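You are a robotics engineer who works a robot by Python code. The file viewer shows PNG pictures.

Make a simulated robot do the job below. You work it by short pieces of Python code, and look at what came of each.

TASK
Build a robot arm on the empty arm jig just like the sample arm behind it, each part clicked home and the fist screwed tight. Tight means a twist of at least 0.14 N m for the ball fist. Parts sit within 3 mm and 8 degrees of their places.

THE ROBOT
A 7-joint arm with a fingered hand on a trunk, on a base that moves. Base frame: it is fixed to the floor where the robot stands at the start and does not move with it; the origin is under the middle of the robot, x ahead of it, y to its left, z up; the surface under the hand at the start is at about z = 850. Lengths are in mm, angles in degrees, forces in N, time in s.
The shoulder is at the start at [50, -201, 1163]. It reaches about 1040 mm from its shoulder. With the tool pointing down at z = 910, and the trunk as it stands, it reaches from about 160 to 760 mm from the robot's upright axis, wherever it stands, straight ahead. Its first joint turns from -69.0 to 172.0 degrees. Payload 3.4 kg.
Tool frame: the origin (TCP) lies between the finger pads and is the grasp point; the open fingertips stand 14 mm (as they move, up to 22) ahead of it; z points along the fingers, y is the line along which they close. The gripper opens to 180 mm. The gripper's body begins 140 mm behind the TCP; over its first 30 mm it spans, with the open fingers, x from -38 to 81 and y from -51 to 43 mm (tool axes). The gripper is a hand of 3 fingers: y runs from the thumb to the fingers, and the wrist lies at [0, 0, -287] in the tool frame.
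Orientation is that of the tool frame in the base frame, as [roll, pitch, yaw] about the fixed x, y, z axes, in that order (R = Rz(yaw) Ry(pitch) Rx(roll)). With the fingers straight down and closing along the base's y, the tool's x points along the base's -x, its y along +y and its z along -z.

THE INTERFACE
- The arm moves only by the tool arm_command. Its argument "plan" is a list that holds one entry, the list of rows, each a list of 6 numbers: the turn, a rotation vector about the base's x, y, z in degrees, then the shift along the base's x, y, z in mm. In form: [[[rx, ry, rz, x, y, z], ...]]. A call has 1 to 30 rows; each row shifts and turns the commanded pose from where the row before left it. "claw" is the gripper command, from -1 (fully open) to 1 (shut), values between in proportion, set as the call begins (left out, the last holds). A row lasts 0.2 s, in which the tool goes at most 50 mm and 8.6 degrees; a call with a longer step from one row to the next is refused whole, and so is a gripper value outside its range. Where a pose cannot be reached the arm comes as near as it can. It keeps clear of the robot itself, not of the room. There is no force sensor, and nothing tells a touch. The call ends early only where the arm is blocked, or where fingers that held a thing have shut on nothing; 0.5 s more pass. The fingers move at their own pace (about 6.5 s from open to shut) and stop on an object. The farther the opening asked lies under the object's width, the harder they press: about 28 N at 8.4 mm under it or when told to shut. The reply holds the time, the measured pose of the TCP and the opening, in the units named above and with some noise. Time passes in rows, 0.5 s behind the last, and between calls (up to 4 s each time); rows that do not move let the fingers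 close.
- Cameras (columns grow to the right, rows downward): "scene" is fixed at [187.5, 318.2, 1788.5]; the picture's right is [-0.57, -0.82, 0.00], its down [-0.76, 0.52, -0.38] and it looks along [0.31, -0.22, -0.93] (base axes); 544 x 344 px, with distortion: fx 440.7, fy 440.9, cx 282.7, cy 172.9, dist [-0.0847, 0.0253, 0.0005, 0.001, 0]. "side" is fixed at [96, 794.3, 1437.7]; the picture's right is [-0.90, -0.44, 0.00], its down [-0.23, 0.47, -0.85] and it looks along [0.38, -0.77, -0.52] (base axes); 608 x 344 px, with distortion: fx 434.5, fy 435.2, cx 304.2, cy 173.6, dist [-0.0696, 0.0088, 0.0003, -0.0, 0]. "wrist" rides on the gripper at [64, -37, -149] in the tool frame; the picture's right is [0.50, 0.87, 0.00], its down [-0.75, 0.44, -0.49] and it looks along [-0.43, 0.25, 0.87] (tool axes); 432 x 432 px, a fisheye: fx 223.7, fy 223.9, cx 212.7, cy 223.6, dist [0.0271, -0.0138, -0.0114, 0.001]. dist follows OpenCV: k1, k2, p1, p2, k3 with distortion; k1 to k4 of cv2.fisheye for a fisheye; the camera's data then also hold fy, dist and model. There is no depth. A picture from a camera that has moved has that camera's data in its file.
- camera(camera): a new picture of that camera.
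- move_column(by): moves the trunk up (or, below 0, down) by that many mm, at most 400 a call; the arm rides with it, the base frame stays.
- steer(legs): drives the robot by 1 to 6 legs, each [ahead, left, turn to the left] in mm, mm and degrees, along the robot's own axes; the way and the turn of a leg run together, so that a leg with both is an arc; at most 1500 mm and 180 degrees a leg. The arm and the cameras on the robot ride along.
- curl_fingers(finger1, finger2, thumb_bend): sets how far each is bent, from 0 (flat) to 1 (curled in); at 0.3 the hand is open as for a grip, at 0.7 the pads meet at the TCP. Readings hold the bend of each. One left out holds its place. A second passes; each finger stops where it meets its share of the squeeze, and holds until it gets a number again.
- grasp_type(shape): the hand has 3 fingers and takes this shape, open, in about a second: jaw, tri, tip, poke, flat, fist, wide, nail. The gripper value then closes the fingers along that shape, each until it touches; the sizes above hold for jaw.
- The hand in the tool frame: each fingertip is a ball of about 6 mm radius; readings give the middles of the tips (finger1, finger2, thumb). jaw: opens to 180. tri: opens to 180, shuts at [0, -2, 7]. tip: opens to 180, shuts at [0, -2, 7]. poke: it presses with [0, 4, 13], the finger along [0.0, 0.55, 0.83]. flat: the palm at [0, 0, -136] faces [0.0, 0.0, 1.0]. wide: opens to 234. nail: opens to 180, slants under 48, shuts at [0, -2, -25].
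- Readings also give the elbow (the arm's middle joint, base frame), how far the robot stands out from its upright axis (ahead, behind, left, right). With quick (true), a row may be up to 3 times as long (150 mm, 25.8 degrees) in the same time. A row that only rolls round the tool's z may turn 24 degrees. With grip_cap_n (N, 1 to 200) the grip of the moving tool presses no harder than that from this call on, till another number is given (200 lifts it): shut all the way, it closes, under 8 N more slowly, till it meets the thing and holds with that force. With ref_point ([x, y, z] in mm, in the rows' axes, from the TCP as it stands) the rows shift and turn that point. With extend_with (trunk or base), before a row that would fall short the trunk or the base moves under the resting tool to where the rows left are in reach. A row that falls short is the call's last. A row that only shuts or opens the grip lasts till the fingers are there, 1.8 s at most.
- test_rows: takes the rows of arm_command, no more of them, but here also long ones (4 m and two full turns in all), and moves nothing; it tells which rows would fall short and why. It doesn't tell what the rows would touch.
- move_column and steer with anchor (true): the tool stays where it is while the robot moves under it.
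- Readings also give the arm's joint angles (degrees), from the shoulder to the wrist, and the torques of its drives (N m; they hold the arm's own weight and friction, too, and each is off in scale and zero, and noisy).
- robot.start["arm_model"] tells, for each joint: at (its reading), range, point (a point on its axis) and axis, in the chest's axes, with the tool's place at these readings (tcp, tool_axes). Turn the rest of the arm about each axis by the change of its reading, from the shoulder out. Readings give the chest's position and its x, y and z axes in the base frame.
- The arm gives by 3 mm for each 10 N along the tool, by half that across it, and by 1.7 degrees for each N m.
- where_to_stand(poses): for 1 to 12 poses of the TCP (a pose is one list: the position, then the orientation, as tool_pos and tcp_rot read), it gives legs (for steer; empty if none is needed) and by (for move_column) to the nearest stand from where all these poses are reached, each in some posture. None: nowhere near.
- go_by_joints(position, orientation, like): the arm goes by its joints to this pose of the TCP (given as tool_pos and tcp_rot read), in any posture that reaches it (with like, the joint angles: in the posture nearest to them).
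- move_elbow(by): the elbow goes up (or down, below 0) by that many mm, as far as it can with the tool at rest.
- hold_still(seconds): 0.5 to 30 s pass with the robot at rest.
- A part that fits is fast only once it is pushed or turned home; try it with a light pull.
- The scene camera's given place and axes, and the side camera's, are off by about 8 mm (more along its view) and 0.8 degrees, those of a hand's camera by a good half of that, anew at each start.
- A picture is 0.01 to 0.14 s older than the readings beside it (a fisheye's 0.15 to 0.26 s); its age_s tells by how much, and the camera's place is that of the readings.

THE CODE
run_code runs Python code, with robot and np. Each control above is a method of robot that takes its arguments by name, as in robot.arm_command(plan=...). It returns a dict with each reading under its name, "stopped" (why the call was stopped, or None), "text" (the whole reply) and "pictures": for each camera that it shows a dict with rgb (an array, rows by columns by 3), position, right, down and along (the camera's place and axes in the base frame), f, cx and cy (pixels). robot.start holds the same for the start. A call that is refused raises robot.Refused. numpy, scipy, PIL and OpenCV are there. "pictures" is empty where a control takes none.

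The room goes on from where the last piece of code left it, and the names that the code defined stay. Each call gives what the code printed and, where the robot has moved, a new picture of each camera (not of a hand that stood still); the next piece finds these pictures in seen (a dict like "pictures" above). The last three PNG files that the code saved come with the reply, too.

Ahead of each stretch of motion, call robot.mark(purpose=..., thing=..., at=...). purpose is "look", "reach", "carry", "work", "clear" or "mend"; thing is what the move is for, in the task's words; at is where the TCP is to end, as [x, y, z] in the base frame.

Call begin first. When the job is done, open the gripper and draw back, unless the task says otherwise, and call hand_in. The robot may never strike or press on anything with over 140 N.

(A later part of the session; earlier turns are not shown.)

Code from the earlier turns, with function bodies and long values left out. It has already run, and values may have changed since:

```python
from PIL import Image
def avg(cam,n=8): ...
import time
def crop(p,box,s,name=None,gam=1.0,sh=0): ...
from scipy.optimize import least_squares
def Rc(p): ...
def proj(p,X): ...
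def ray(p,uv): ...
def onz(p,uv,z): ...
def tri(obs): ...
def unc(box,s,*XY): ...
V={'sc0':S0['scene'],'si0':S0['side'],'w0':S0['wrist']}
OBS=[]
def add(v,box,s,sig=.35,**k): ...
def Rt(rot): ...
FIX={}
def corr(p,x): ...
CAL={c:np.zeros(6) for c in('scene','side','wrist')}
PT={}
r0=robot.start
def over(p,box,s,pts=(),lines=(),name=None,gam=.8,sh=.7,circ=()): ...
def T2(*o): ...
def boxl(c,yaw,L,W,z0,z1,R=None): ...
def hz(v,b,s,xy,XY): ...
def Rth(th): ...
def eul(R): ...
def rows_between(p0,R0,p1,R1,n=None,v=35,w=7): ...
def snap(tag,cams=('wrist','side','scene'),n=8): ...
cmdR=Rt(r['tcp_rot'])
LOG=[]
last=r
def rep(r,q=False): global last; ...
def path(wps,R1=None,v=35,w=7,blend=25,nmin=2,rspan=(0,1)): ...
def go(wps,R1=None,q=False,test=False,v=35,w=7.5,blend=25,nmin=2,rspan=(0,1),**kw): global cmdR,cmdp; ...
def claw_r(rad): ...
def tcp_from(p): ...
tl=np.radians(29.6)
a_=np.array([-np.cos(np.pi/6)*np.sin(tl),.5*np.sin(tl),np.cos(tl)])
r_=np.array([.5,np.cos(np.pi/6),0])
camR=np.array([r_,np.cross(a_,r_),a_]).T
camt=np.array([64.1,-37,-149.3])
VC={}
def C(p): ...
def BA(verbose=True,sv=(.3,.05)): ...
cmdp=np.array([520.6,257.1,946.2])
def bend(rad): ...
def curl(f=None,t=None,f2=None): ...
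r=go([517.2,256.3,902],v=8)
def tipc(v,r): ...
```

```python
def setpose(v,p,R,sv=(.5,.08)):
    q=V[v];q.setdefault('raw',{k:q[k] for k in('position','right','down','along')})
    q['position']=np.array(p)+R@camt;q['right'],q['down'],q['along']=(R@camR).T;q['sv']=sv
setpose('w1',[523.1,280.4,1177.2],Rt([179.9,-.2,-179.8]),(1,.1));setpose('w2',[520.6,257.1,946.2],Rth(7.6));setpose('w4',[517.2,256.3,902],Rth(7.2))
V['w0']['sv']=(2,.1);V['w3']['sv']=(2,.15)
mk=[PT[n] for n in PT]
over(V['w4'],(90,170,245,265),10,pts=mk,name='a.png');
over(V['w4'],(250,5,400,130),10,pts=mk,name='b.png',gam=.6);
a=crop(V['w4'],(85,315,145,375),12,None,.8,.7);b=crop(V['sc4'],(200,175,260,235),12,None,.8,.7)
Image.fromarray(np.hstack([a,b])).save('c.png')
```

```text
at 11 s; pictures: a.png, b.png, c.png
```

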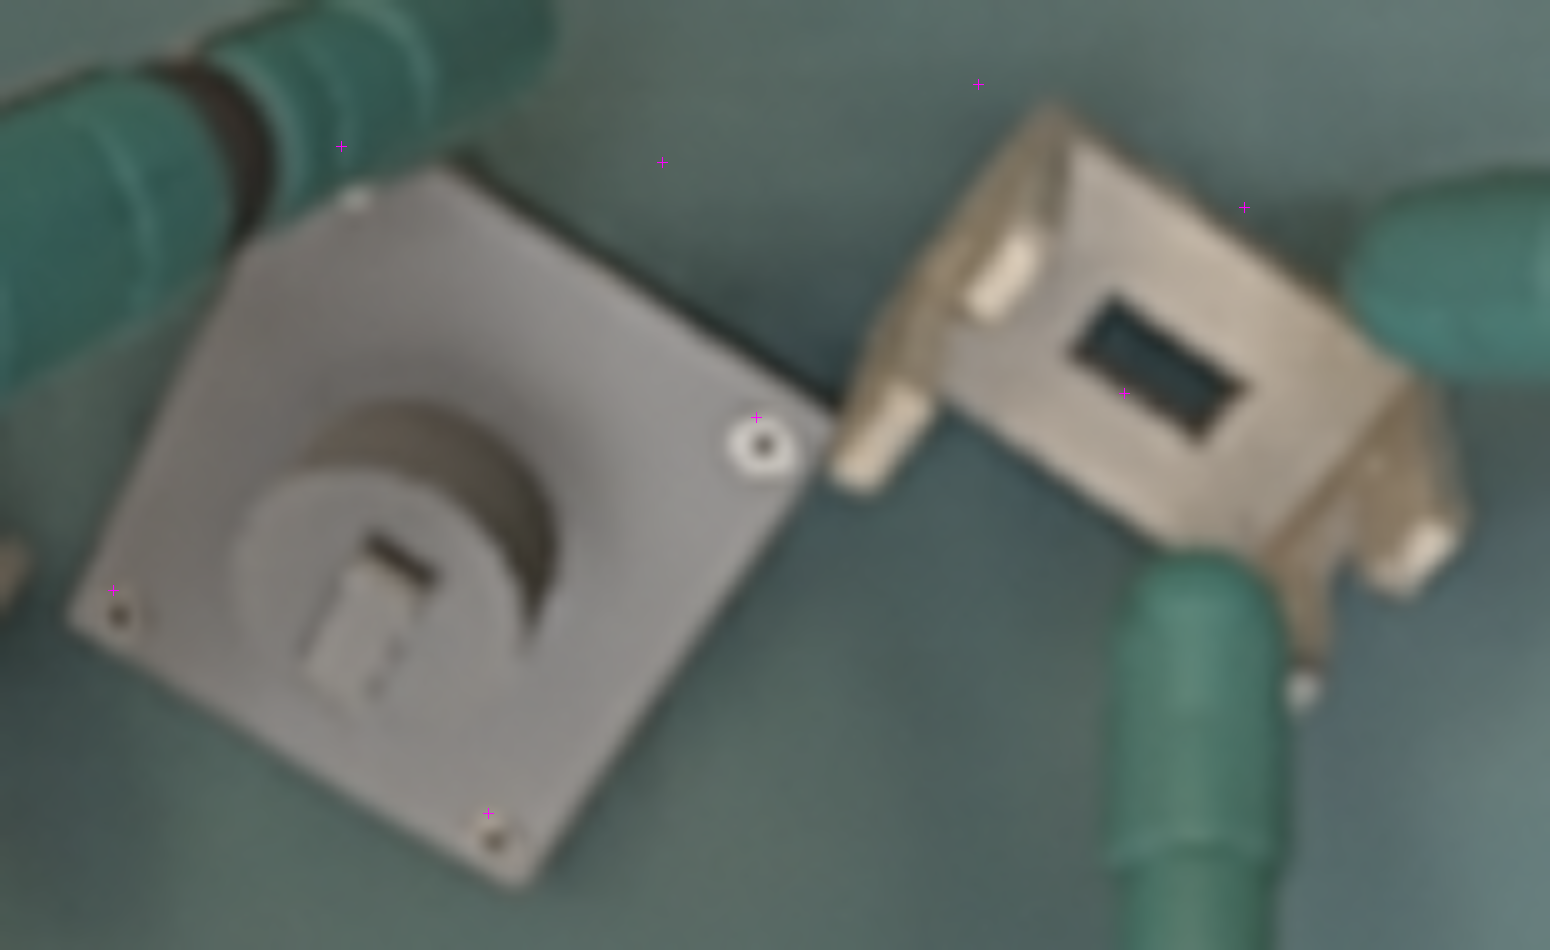

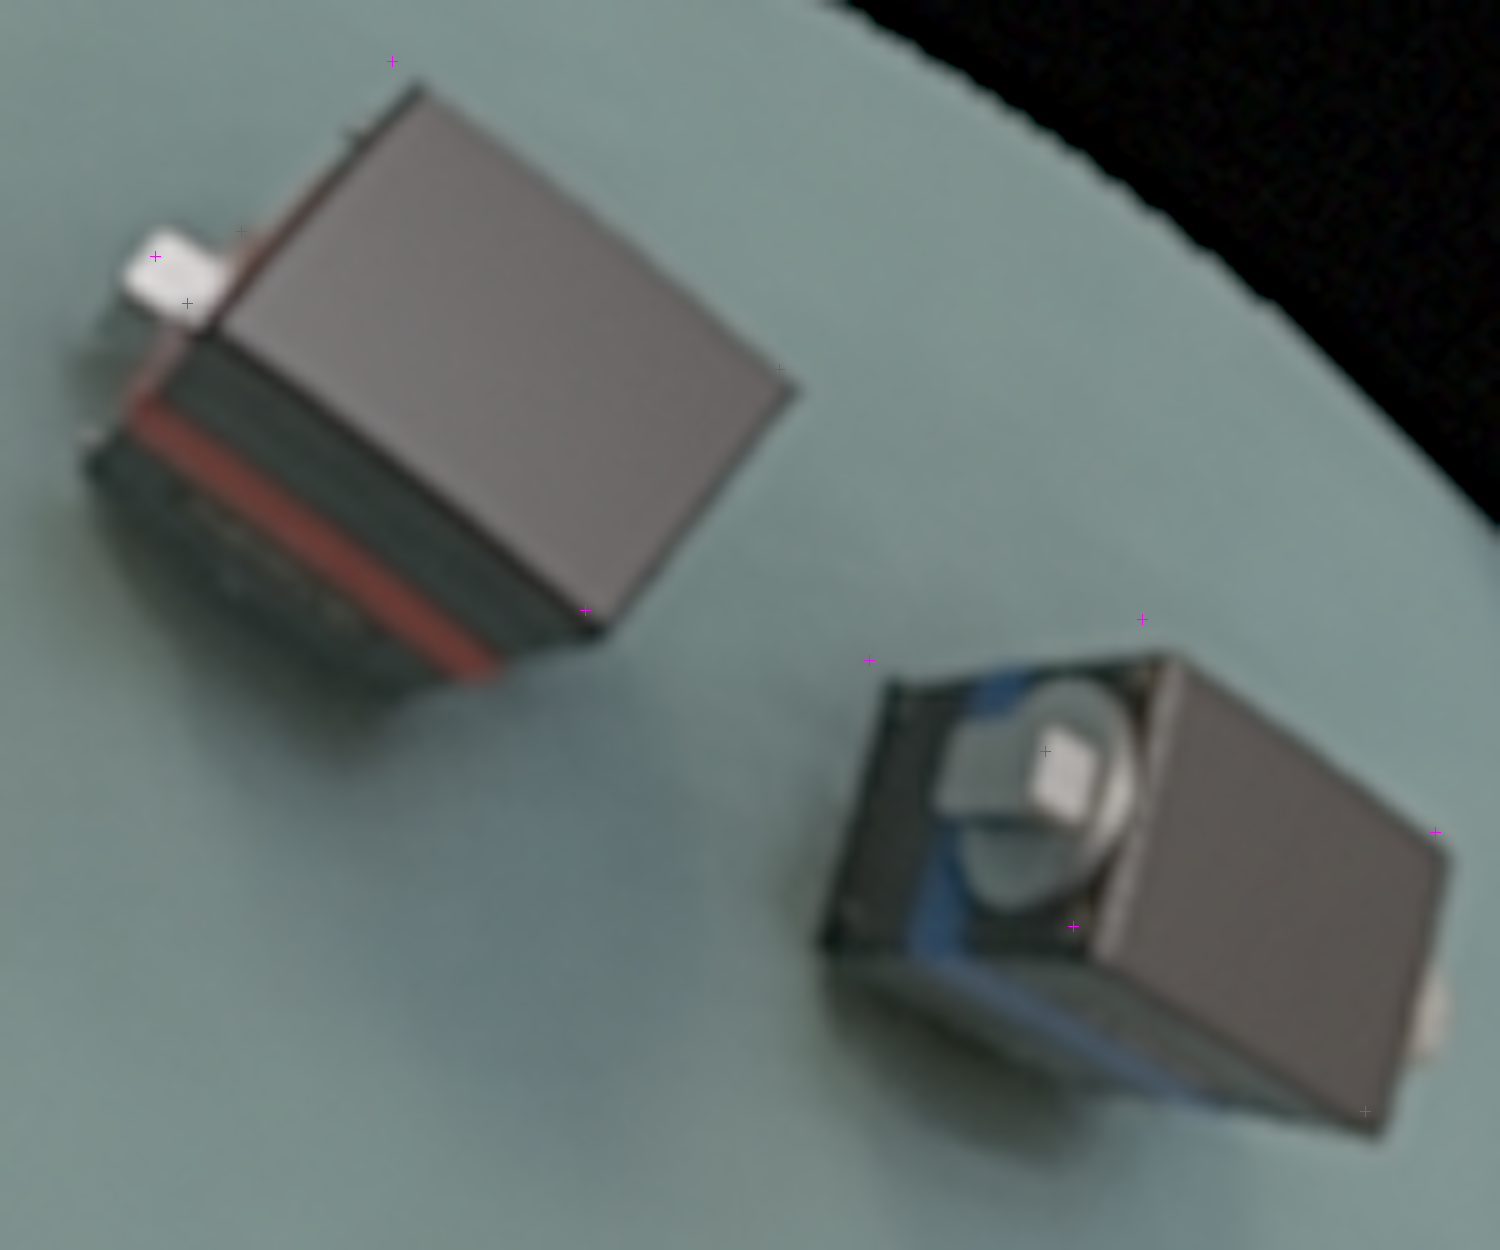

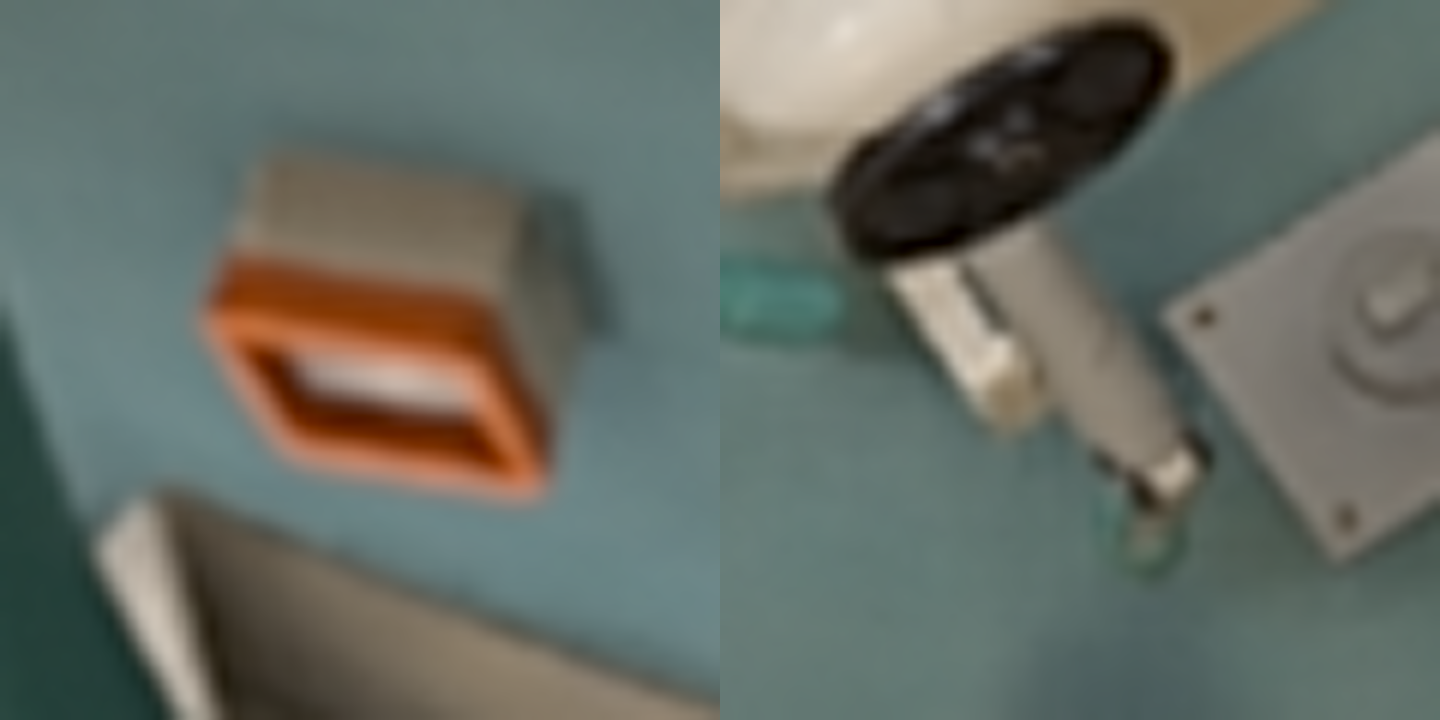

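```python
add('w4',(90,170),10,.2,jFL=(763,443),jFR=(493,839),jNR=(120,613))
add('w4',(250,5),10,.4,rNL=(419,79),rFL=(806,388),rFR=(606,633),rNR=(207,327),bN=(1063,775),bNL=(1175,649),bFL=(1455,853),bFR=(1384,1141),bNR=(1099,958),bbNL=(886,677))
add('w3',(110,120),7,.25,jFL=(364,664),jFR=(177,947))
# tool-frame points: use the mount only
OBS[:]=[o for o in OBS if o[1] not in FIX];FIX.clear()
V['t']=dict(V['w4']);V['t'].pop('raw');setpose('t',np.zeros(3),np.eye(3))
for nm,rr in(('a',r0),('b',LOG[0][2]),('c',r)):
    for i in range(3):FIX[f't{nm}{i}']=np.array(rr['fingertips'][i])
add('t',(60,60),4,1.,tb0=(898,447),tb1=(600,848),tb2=(303,440))
add('t',(60,120),5,1.,ta0=(1322,155),ta1=(750,885),ta2=(186,153))
add('t',(100,120),7,1.,tc0=(932,545),tc1=(768,785),tc2=(262,362))
for v in('w1','w2','w4'):V[v]['sv']=(1.5,.1)
def BA(verbose=True):
    names=[n for n in sorted({o[1] for o in OBS}) if n not in FIX and sum(o[1]==n for o in OBS)>1]
    obs=[o for o in OBS if o[1] in names or o[1] in FIX]
    for n in names:
        if n not in PT: PT[n]=tri([(C(V[o[0]]),o[2]) for o in obs if o[1]==n])[0]
    vs=sorted({o[0] for o in obs}); obs.sort(key=lambda o:vs.index(o[0]));ws=[v for v in vs if v[0]=='w'];N=18+3*len(names)
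    x0=np.concatenate([CAL[c] for c in CAL]+[PT[n] for n in names]+[np.zeros(6*len(ws))])
    def f(x):
        cal=dict(zip(CAL,x[:18].reshape(3,6)));pt=dict(zip(names,x[18:N].reshape(-1,3)));pt.update(FIX);vc=dict(zip(ws,x[N:].reshape(-1,6)))
        r=[]
        for v in vs:
            oo=[o for o in obs if o[0]==v]
            r.append(((proj(corr(V[v],cal[V[v]['cam']]+vc.get(v,0)),[pt[o[1]] for o in oo])-[o[2] for o in oo])/np.array([o[3] for o in oo])[:,None]).ravel())
        r+= [cal['scene']/[5,5,9,.5,.5,.5],cal['side']/[5,5,9,.5,.5,.5],cal['wrist']/[3,3,5,.35,.35,.35]]
        z=np.array([pt[n][2] for n in('jFR','jFL','jNL','jNR','sFL','sNL','sNR','hN')]);r.append((z-z.mean())/.3)
        r+=[vc[v]/np.repeat(V[v]['sv'],3) for v in ws]
        return np.concatenate(r)
    s=least_squares(f,x0,loss='soft_l1',f_scale=2)
    for c,x in zip(list(CAL),s.x[:18].reshape(3,6)): CAL[c]=x
    cov=np.sqrt(np.diag(np.linalg.inv(s.jac.T@s.jac)))
    for n,x in zip(names,s.x[18:N].reshape(-1,3)): PT[n]=x
    print(CAL,cov[12:18],s.cost)
    for v,x in zip(ws,s.x[N:].reshape(-1,6)):
        V[v]['vc']=x;a,b=true(v);print(v,'true',a,'minus prior',a-tcp_from(V[v])[0],Rc(V[v])@x[3:])
    if verbose:
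        for i,n in enumerate(names+list(FIX)):
            if verbose is True or n[0] in verbose: print(n,PT.get(n,FIX.get(n)),*[o[0]+str((s.fun[2*j:2*j+2]*o[3]).round(1).tolist()) for j,o in enumerate(obs) if o[1]==n])
def true(v): return tcp_from(corr(V[v],V[v].get('vc',np.zeros(6))))
BA('jrbtp')
q=C(V['w4']);s4=onz(q,unc((90,170),10,(1114,290),(1254,387),(1200,446),(1062,351)),PT['slot'][2]);print(s4,s4.mean(0))
print(onz(q,unc((90,170),10,(1003,275),(883,437),(1418,556)),PT['pFL'][2]))
```

```text
{'scene': array([-1.38,  2.26,  4.43,  0.05,  0.49, -0.28]), 'side': array([ 0.16, -4.58, -0.51, -0.28,  0.35,  0.25]), 'wrist': array([ 0.84, -1.62,  4.61,  0.14,  0.45, -0.18])} [0.56 0.49 0.73 0.13 0.15 0.16] 48.7293937838417
w0 true [ 524.5    33.51 1178.06] minus prior [1.56 2.26 2.69] [ 0.04 -0.03 -0.  ]
w1 true [ 523.62  278.02 1177.  ] minus prior [ 0.52 -2.38 -0.2 ] [-0.06 -0.02  0.02]
w2 true [521.15 256.77 946.08] minus prior [ 0.55 -0.33 -0.12] [ 0.06 -0.04  0.  ]
w3 true [519.17 254.98 892.07] minus prior [-0.07  2.22  0.92] [-0.   -0.   -0.01]
w4 true [515.73 256.57 900.21] minus prior [-1.47  0.27 -1.79] [ 0.01  0.02 -0.01]
bFL [564.81 432.37 895.75] sc0[-0.0, 0.0] si0[0.1, 0.1] w0[-0.4, 0.4] w1[-0.1, -0.2] w2[-0.0, -0.4] w4[0.1, 0.3]
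bFR [575.77 407.61 895.76] sc0[-0.2, 0.2] si0[0.1, -0.0] w2[-0.1, 0.1] w4[0.0, -0.0]
bN [536.52 404.9  891.42] sc0[0.3, 0.1] si0[0.3, 0.3] w0[-0.0, -0.8] w1[0.0, -0.4] w2[0.3, 0.1] w4[0.2, 0.1]
bNL [534.12 418.31 896.72] sc0[-0.5, -0.8] si0[-0.7, -0.4] w2[0.1, 0.0] w4[-0.4, -0.2]
bNR [545.67 394.04 896.18] sc0[-0.7, -1.2] si0[-0.0, -0.1] w2[-0.1, -0.0] w4[-0.1, -0.1]
ball [441.52  52.78 870.23] sc0[-0.1, 0.0] si0[-0.1, -0.1] w0[-0.0, -0.1] w1[-0.0, 0.0] w2[-0.0, -0.1]
bbNL [534.11 419.41 851.48] sc0[0.2, 0.3] si0[0.0, 0.0] w4[0.1, 0.0]
jFL [495.88 212.51 855.68] sc0[0.0, -0.1] si0[0.3, -0.0] w0[-0.0, -0.2] w1[-0.1, -0.1] w2[0.0, -0.1] w3[0.1, -0.1] w4[0.0, 0.1]
jFR [496.79 152.71 855.55] sc0[0.3, 0.1] si0[0.3, -0.2] w0[0.4, 0.1] w2[0.1, 0.1] w3[-0.1, 0.1] w4[0.1, -0.1]
jNL [448.16 212.52 855.62] sc0[-0.0, 0.2] si0[0.2, -0.0] w0[-0.2, 0.2] w1[-0.0, 0.1]
jNR [448.9  151.95 855.61] sc0[0.2, -0.1] si0[0.1, -0.3] w0[-0.1, 0.0] w2[0.1, -0.1] w4[-0.1, -0.0]
pFL [514.02 265.57 881.63] sc0[0.0, -0.0] si0[0.0, 0.3] w0[0.1, 0.4] w1[0.0, -0.1] w2[-0.0, 0.0]
pFR [516.19 246.73 881.58] sc0[0.0, 0.1] si0[-0.1, 0.2] w0[0.3, -0.1] w2[0.0, 0.1]
pNL [471.91 260.   881.97] sc0[-0.1, 0.1] si0[-0.1, 0.3] w0[0.2, 0.1] w1[-0.1, 0.3] w2[-0.1, 0.0]
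pNR [474.69 241.4  882.21] sc0[-0.3, 0.2] si0[-0.3, 0.3] w0[0.1, -0.0] w2[-0.1, 0.1]
rFL [502.1  408.74 894.94] sc0[-0.0, 0.0] si0[0.1, -0.1] w0[-0.4, 0.3] w1[0.1, 0.1] w2[0.0, -0.2] w4[-0.1, 0.1]
rFR [503.6  381.04 895.48] sc0[0.1, 0.2] si0[-0.3, -0.0] w2[-0.2, -0.1] w4[0.1, 0.1]
rN [465.74 391.65 868.65] sc0[0.4, -0.1] si0[0.2, 0.0] w0[0.2, -0.3] w1[0.2, -0.0] w2[0.2, 0.1]
rNL [468.41 406.58 894.41] sc0[-0.4, -0.1] si0[0.1, -0.0] w2[0.1, 0.1] w4[-0.1, -0.0]
rNR [470.68 378.72 894.74] sc0[-0.3, -0.2] si0[-0.1, 0.1] w2[-0.2, 0.2] w4[0.1, -0.2]
rbNL [468.57 406.51 851.92] sc0[-0.2, -0.2] si0[0.2, 0.1]
ta0 [82.6 47.5  6.7] t[-0.5, 1.4]
ta1 [-82.5  48.3   7.7] t[0.9, -0.5]
ta2 [  0.4 -96.    7.8] t[0.1, 0.2]
tb0 [54.2 30.3  7.3] t[0.1, -1.3]
tb1 [-54.5  30.8   7. ] t[-0.4, 0.5]
tb2 [  0.4 -62.8   7. ] t[-0.7, 0.2]
tc0 [17.1 10.6  7.4] t[1.2, 0.0]
tc1 [-17.    9.6   8.4] t[0.3, -1.2]
tc2 [ -0.4 -60.7   7.1] t[-0.2, 0.7]
[[513.36 245.86 856.11]
 [529.57 245.86 856.11]
 [529.3  237.88 856.11]
 [513.15 237.99 856.11]] [521.34 241.9  856.11]
[[500.03 250.99 881.63]
 [500.34 233.23 881.63]
 [542.44 251.25 881.63]]
at 11 s; pictures: none, as the robot has not moved
```

```python
robot.mark(purpose='mend',thing='white bracket',at=[544.5,242.3,878])
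curl(29,61)
go([[519,255.5,912],[544.3,242.3,912],[544.3,242.3,901]],Rth(.3),v=14,q=True)
r=go([544.3,242.3,878],v=5)
def shot(tag,cams=('wrist','side','scene'),n=8):
    snap(tag,cams,n);v='w%s'%tag;setpose(v,cmdp,cmdR,(1.5,.1));V[v]['rd']=last
shot(5)
mk=lambda:[PT[n] for n in PT if n[0]!='p' and n!='slot']
over(V['w5'],(70,130,290,280),7,pts=mk(),name='a.png',circ=tipc('w5',r));over(V['si5'],(185,195,305,290),10,name='b.png',circ=tipc('w5',r));
```

```text
t 12.1 stop None cmd [517.2 256.3 902. ] pos [514.8, 254.0, 901.2] err [-2.4 -2.3 -0.8] roterr [0.09 0.11 0.  ]
   gap 67.4 bend [0.59, 0.59, 0.46] tips [[27.2, 16.0, 7.3], [-26.3, 14.0, 6.7], [-0.3, -61.7, 7.0]] 
   q [111.4, 24.9, -102.5, 115.4, 100.4, -78.9, 81.0] tq [19.9, -1.15, 13.92, 0.22, -0.75, 0.07, 0.31]
t 13.7 stop None cmd [544.3 242.3 901. ] pos [541.3, 240.7, 901.8] err [-3.  -1.6  0.8] roterr [-0.   0.1  0.2]
t 15.4 stop None cmd [544.3 242.3 878. ] pos [539.9, 241.6, 877.6] err [-4.4 -0.7 -0.4] roterr [-0.   0.   0.2]
   gap 67.4 bend [0.59, 0.59, 0.46] tips [[27.2, 16.0, 7.3], [-26.3, 14.0, 6.7], [-0.3, -61.7, 7.0]] 
   q [109.5, 25.2, -104.9, 111.8, 98.2, -77.3, 83.7] tq [20.49, -1.02, 13.99, 0.73, -0.84, 0.14, 0.35]
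at 15 s; pictures: scene, wrist, side, a.png, b.png
```

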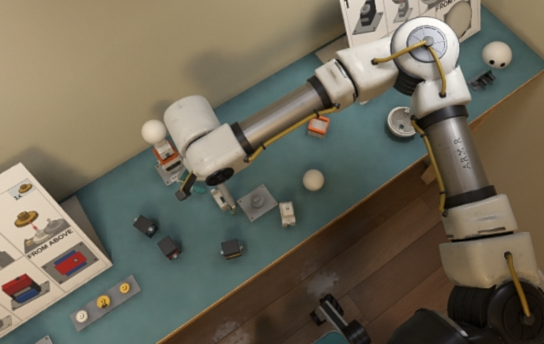

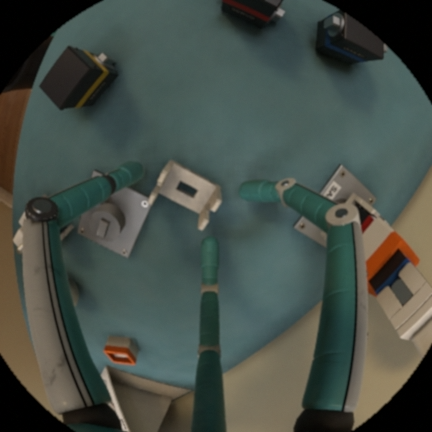

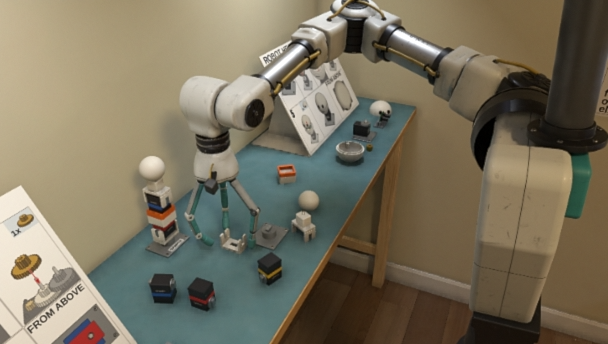

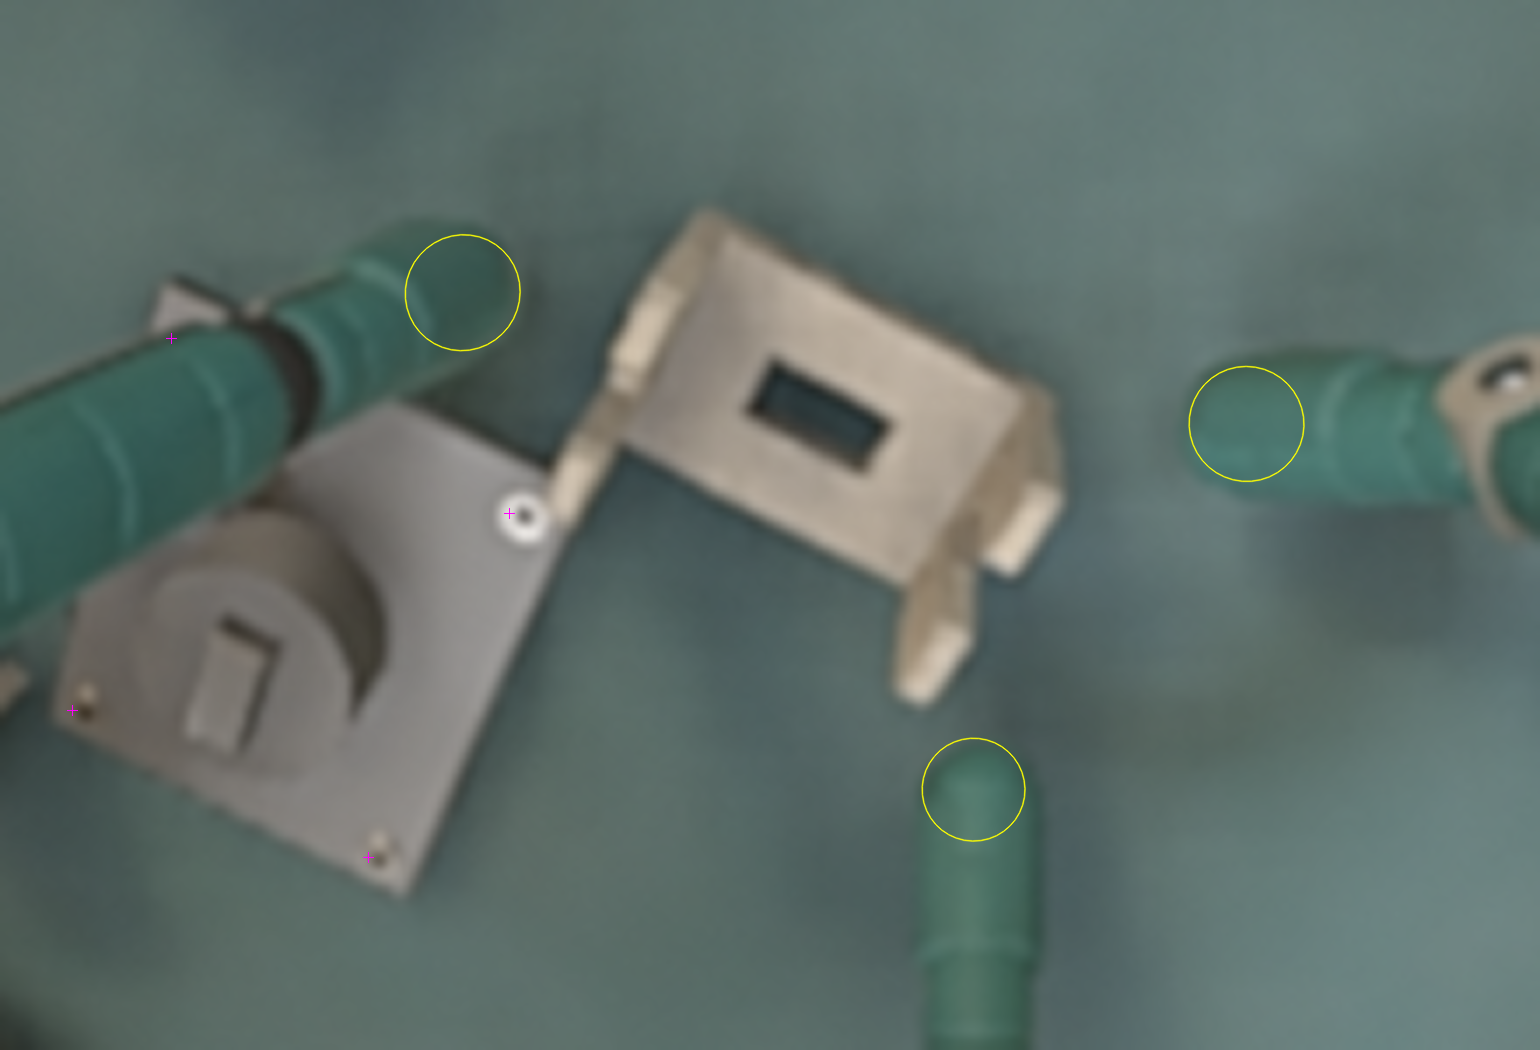

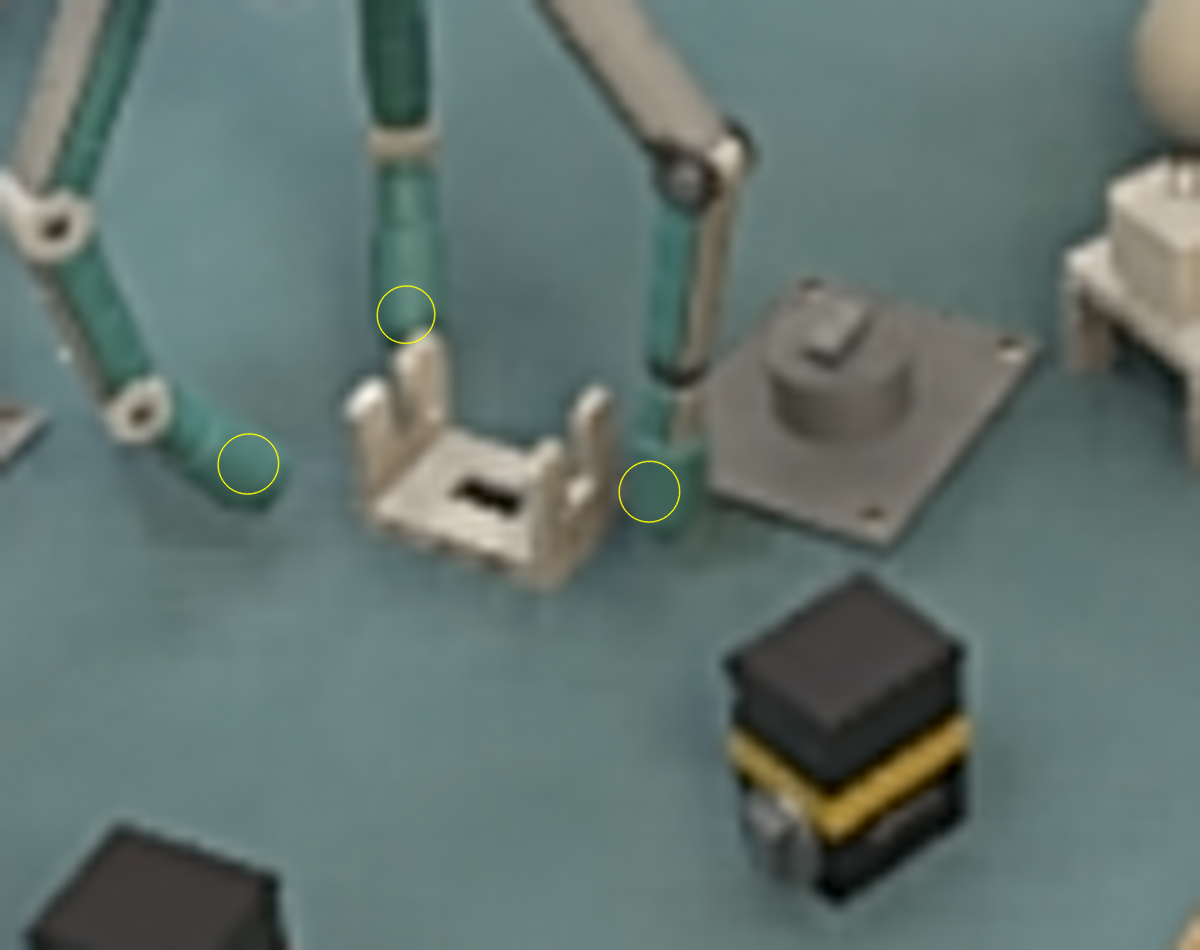

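```python
add('w5',(70,130),7,.25,jFL=(524,515),jFR=(378,856),jNR=(86,708))
TOBS=[]  # (fixed view, wrist view, tool point, uv, sigma)
def addt(v,w,box,s,rr,sig=.7,**k):
    for n,xy in k.items(): TOBS.append((v,w,np.array(rr['fingertips'][int(n[1])]),unc(box,s,xy)[0],sig))
addt('si5','w5',(185,195),10,r,f0=(254,482),f2=(671,508))
addt('si4','w4',(195,195),10,LOG[3][2],f0=(268,448),f2=(650,468),f1=(356,340))
addt('si0','w0',(215,20),9,r0,f0=(801,535),f1=(130,428))
addt('sc0','w0',(240,0),7,r0,f0=(507,851),f1=(107,355),f2=(784,316))
def BA(verbose=True):
    names=[n for n in sorted({o[1] for o in OBS}) if n not in FIX and sum(o[1]==n for o in OBS)>1]
    obs=[o for o in OBS if o[1] in names or o[1] in FIX]
    for n in names:
        if n not in PT: PT[n]=tri([(C(V[o[0]]),o[2]) for o in obs if o[1]==n])[0]
    vs=sorted({o[0] for o in obs}); obs.sort(key=lambda o:vs.index(o[0]));ws=[v for v in vs if v[0]=='w'];N=18+3*len(names)
    x0=np.concatenate([CAL[c] for c in CAL]+[PT[n] for n in names]+[V[v].get('vc',np.zeros(6)) for v in ws])
    def f(x):
        cal=dict(zip(CAL,x[:18].reshape(3,6)));pt=dict(zip(names,x[18:N].reshape(-1,3)));pt.update(FIX);vc=dict(zip(ws,x[N:].reshape(-1,6)))
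        r=[]
        for v in vs:
            oo=[o for o in obs if o[0]==v]
            r.append(((proj(corr(V[v],cal[V[v]['cam']]+vc.get(v,0)),[pt[o[1]] for o in oo])-[o[2] for o in oo])/np.array([o[3] for o in oo])[:,None]).ravel())
        r+= [cal['scene']/[5,5,9,.5,.5,.5],cal['side']/[5,5,9,.5,.5,.5],cal['wrist']/[3,3,5,.35,.35,.35]]
        z=np.array([pt[n][2] for n in('jFR','jFL','jNL','jNR','sFL','sNL','sNR','hN')]);r.append((z-z.mean())/.3)
        r+=[vc[v]/np.repeat(V[v]['sv'],3) for v in ws]
        tp={w:tcp_from(corr(V[w],vc[w])) for w in {o[1] for o in TOBS}}
        r+=[(proj(corr(V[v],cal[V[v]['cam']]),tp[w][0]+tp[w][1]@X)[0]-uv)/sg for v,w,X,uv,sg in TOBS]
        return np.concatenate(r)
    s=least_squares(f,x0,loss='soft_l1',f_scale=2,max_nfev=15)
    for c,x in zip(list(CAL),s.x[:18].reshape(3,6)): CAL[c]=x
    cov=np.sqrt(np.diag(np.linalg.inv(s.jac.T@s.jac)))
    for n,x in zip(names,s.x[18:N].reshape(-1,3)): PT[n]=x
    print(CAL,cov[12:18],s.cost,'\ntips',s.fun[-2*len(TOBS):])
    for v,x in zip(ws,s.x[N:].reshape(-1,6)):
        V[v]['vc']=x;a,b=true(v);print(v,'true',a,'minus prior',a-tcp_from(V[v])[0],Rc(V[v])@x[3:])
    if verbose:
        for i,n in enumerate(names+list(FIX)):
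            if verbose is True or n[0] in verbose: print(n,PT.get(n,FIX.get(n)),*[o[0]+str((s.fun[2*j:2*j+2]*o[3]).round(1).tolist()) for j,o in enumerate(obs) if o[1]==n])
t=time.time();BA('jt');print(time.time()-t)
q=C(V['w5']);a,b=true('w5')
s5=onz(q,unc((70,130),7,(773,354),(898,424),(863,474),(741,408)),PT['slot'][2]);print(s5.mean(0),(s5.mean(0)-a)@b)
print((onz(q,unc((70,130),7,(648,325),(572,490),(1024,528),(935,662)),PT['pFL'][2])-a)@b)
```

```text
{'scene': array([-1.49,  0.95,  9.54, -0.  ,  0.42, -0.26]), 'side': array([-1.33, -5.98,  3.65, -0.29,  0.36,  0.2 ]), 'wrist': array([ 0.99, -1.65,  4.09,  0.05,  0.42, -0.17])} [0.53 0.48 0.65 0.12 0.14 0.15] 62.66050798270611 
tips [ 0.45 -1.93 -1.48 -1.7   0.33  0.33 -0.8   0.4  -0.15  1.45 -0.93 -1.87  0.22 -0.42  0.14 -1.14 -0.05  0.51 -0.09  0.65]
w0 true [ 524.27   35.66 1176.18] minus prior [1.32 4.41 0.81] [ 0.05 -0.07 -0.02]
w1 true [ 523.72  278.22 1175.97] minus prior [ 0.62 -2.18 -1.23] [-0.06 -0.02  0.02]
w2 true [521.49 256.67 946.4 ] minus prior [ 0.89 -0.43  0.2 ] [ 0.08 -0.05 -0.01]
w3 true [519.61 254.61 892.46] minus prior [0.38 1.85 1.31] [-0.01 -0.01 -0.03]
w4 true [516.14 256.42 900.87] minus prior [-1.06  0.12 -1.13] [ 0.04  0.   -0.02]
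w5 true [542.8  241.63 879.08] minus prior [-1.5  -0.67  1.08] [-0.06  0.05  0.05]
jFL [496.16 213.1  858.29] sc0[0.0, -0.1] si0[0.4, 0.0] w0[-0.0, -0.2] w1[-0.1, -0.1] w2[0.0, -0.0] w3[0.1, -0.1] w4[0.0, 0.1] w5[-0.0, -0.1]
jFR [496.93 153.8  858.22] sc0[0.4, 0.1] si0[0.3, -0.1] w0[0.4, 0.1] w2[0.0, 0.0] w3[-0.2, 0.1] w4[0.0, -0.1] w5[0.2, 0.1]
jNL [448.78 213.12 858.24] sc0[-0.0, 0.2] si0[0.2, 0.0] w0[-0.2, 0.2] w1[-0.0, 0.1]
jNR [449.51 153.1  858.17] sc0[0.2, -0.1] si0[0.0, -0.1] w0[-0.1, 0.0] w2[0.2, -0.1] w4[-0.0, -0.1] w5[-0.2, 0.2]
ta0 [82.6 47.5  6.7] t[-0.9, 1.3]
ta1 [-82.5  48.3   7.7] t[0.9, -1.0]
ta2 [  0.4 -96.    7.8] t[0.3, 0.1]
tb0 [54.2 30.3  7.3] t[-0.2, -1.5]
tb1 [-54.5  30.8   7. ] t[-0.4, 0.1]
tb2 [  0.4 -62.8   7. ] t[-0.6, 0.1]
tc0 [17.1 10.6  7.4] t[1.1, -0.2]
tc1 [-17.    9.6   8.4] t[0.3, -1.6]
tc2 [ -0.4 -60.7   7.1] t[-0.1, 0.6]
2.1143083572387695
[521.29 241.87 858.72] [  0.4  -21.49  20.37]
[[ 10.28 -42.13  -4.92]
 [ -8.98 -41.7   -4.9 ]
 [  9.75  -0.7   -4.95]
 [ -7.9   -0.87  -4.94]]
at 15 s; pictures: none, as the robot has not moved
```

```python
robot.mark(purpose='reach',thing='white bracket',at=[544.3,242.3,878])
r=curl(11,42)
shot(6)
over(V['w6'],(70,130,290,280),7,pts=mk(),name='a.png',circ=tipc('w6',r));over(V['si6'],(185,195,305,290),10,name='b.png');
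```

```text
t 16.7 stop None cmd [544.3 242.3 878. ] pos [539.9, 241.2, 878.1] err [-4.4 -1.1  0.1] roterr [-0.   0.2  0.2]
   gap 33.0 bend [0.69, 0.68, 0.54] tips [[9.5, 5.3, 7.9], [-9.0, 6.9, 6.8], [0.4, -41.9, 7.3]] 
   q [109.5, 25.2, -104.8, 111.7, 98.4, -77.4, 83.6] tq [19.99, -1.43, 13.43, 0.49, -0.79, 0.14, 0.35]
at 17 s; pictures: scene, wrist, side, a.png, b.png
```

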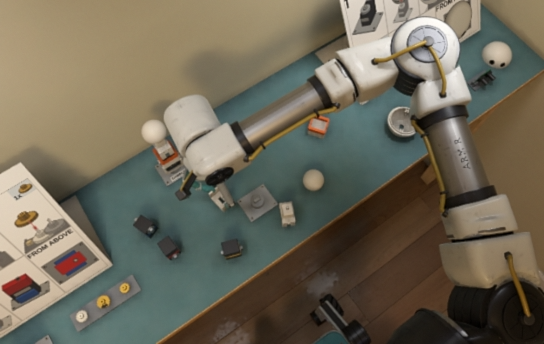

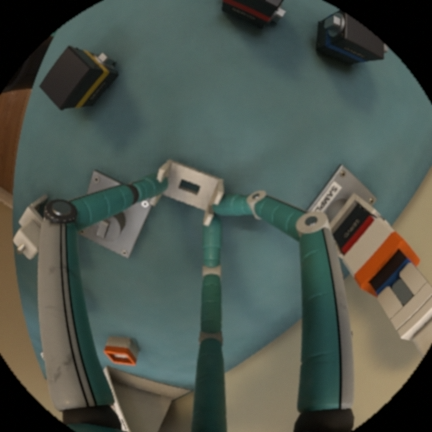

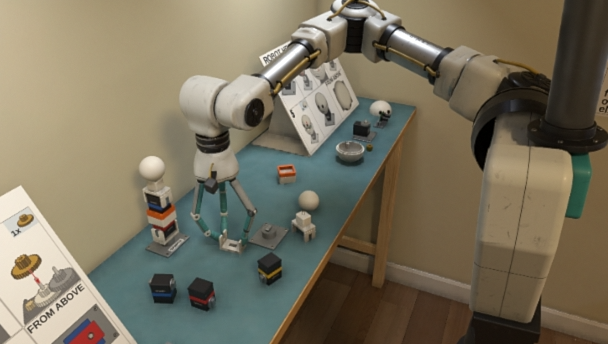

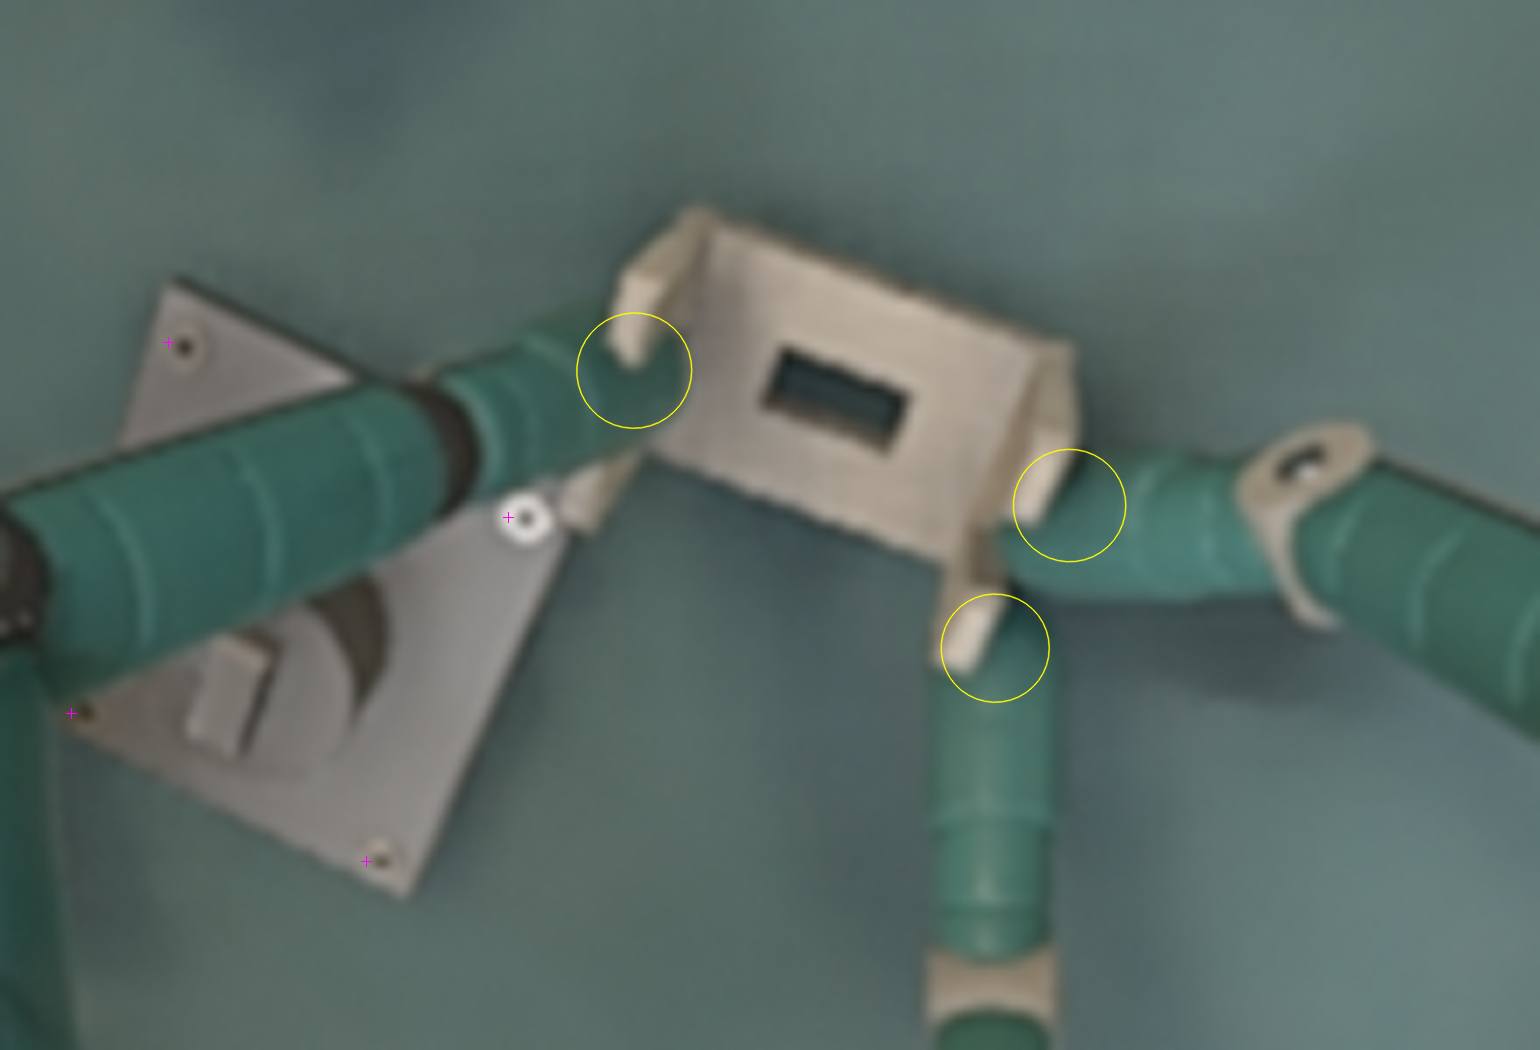

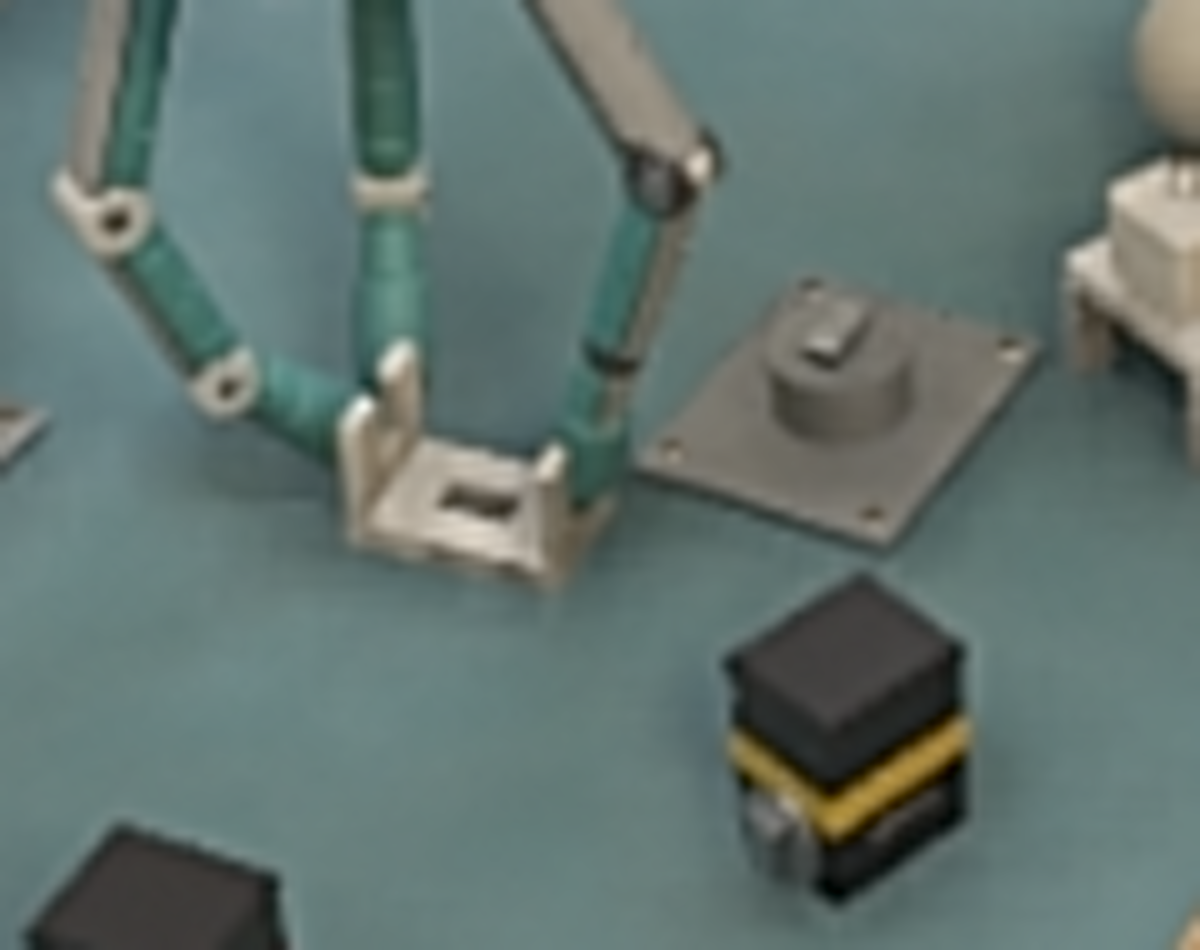

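```python
V['w6']['vc']=V['w5']['vc'];q=C(V['w6']);a,b=true('w6')
s5=onz(q,unc((70,130),7,(783,345),(914,398),(888,458),(757,407)),PT['slot'][2]);print((s5-a)@b)
print((onz(q,unc((70,130),7,(636,315),(582,500),(1040,478),(972,632)),PT['pFL'][2])-a)@b)
crop(V['w6'],(135,150,245,245),13,'a.png',.9,1);crop(V['w5'],(135,150,245,245),13,'b.png',.9,1);crop(V['w6'],(320,185,432,340),8,'c.png',.8,1);
```

```text
[[  5.82 -28.86  20.37]
 [  7.54 -13.17  20.36]
 [ -0.3  -12.21  20.36]
 [ -2.18 -28.08  20.38]]
[[ 10.62 -43.57  -4.92]
 [ -9.47 -40.37  -4.9 ]
 [ 15.12  -2.09  -4.96]
 [ -2.93   0.68  -4.94]]
at 17 s; pictures: a.png, b.png, c.png
```

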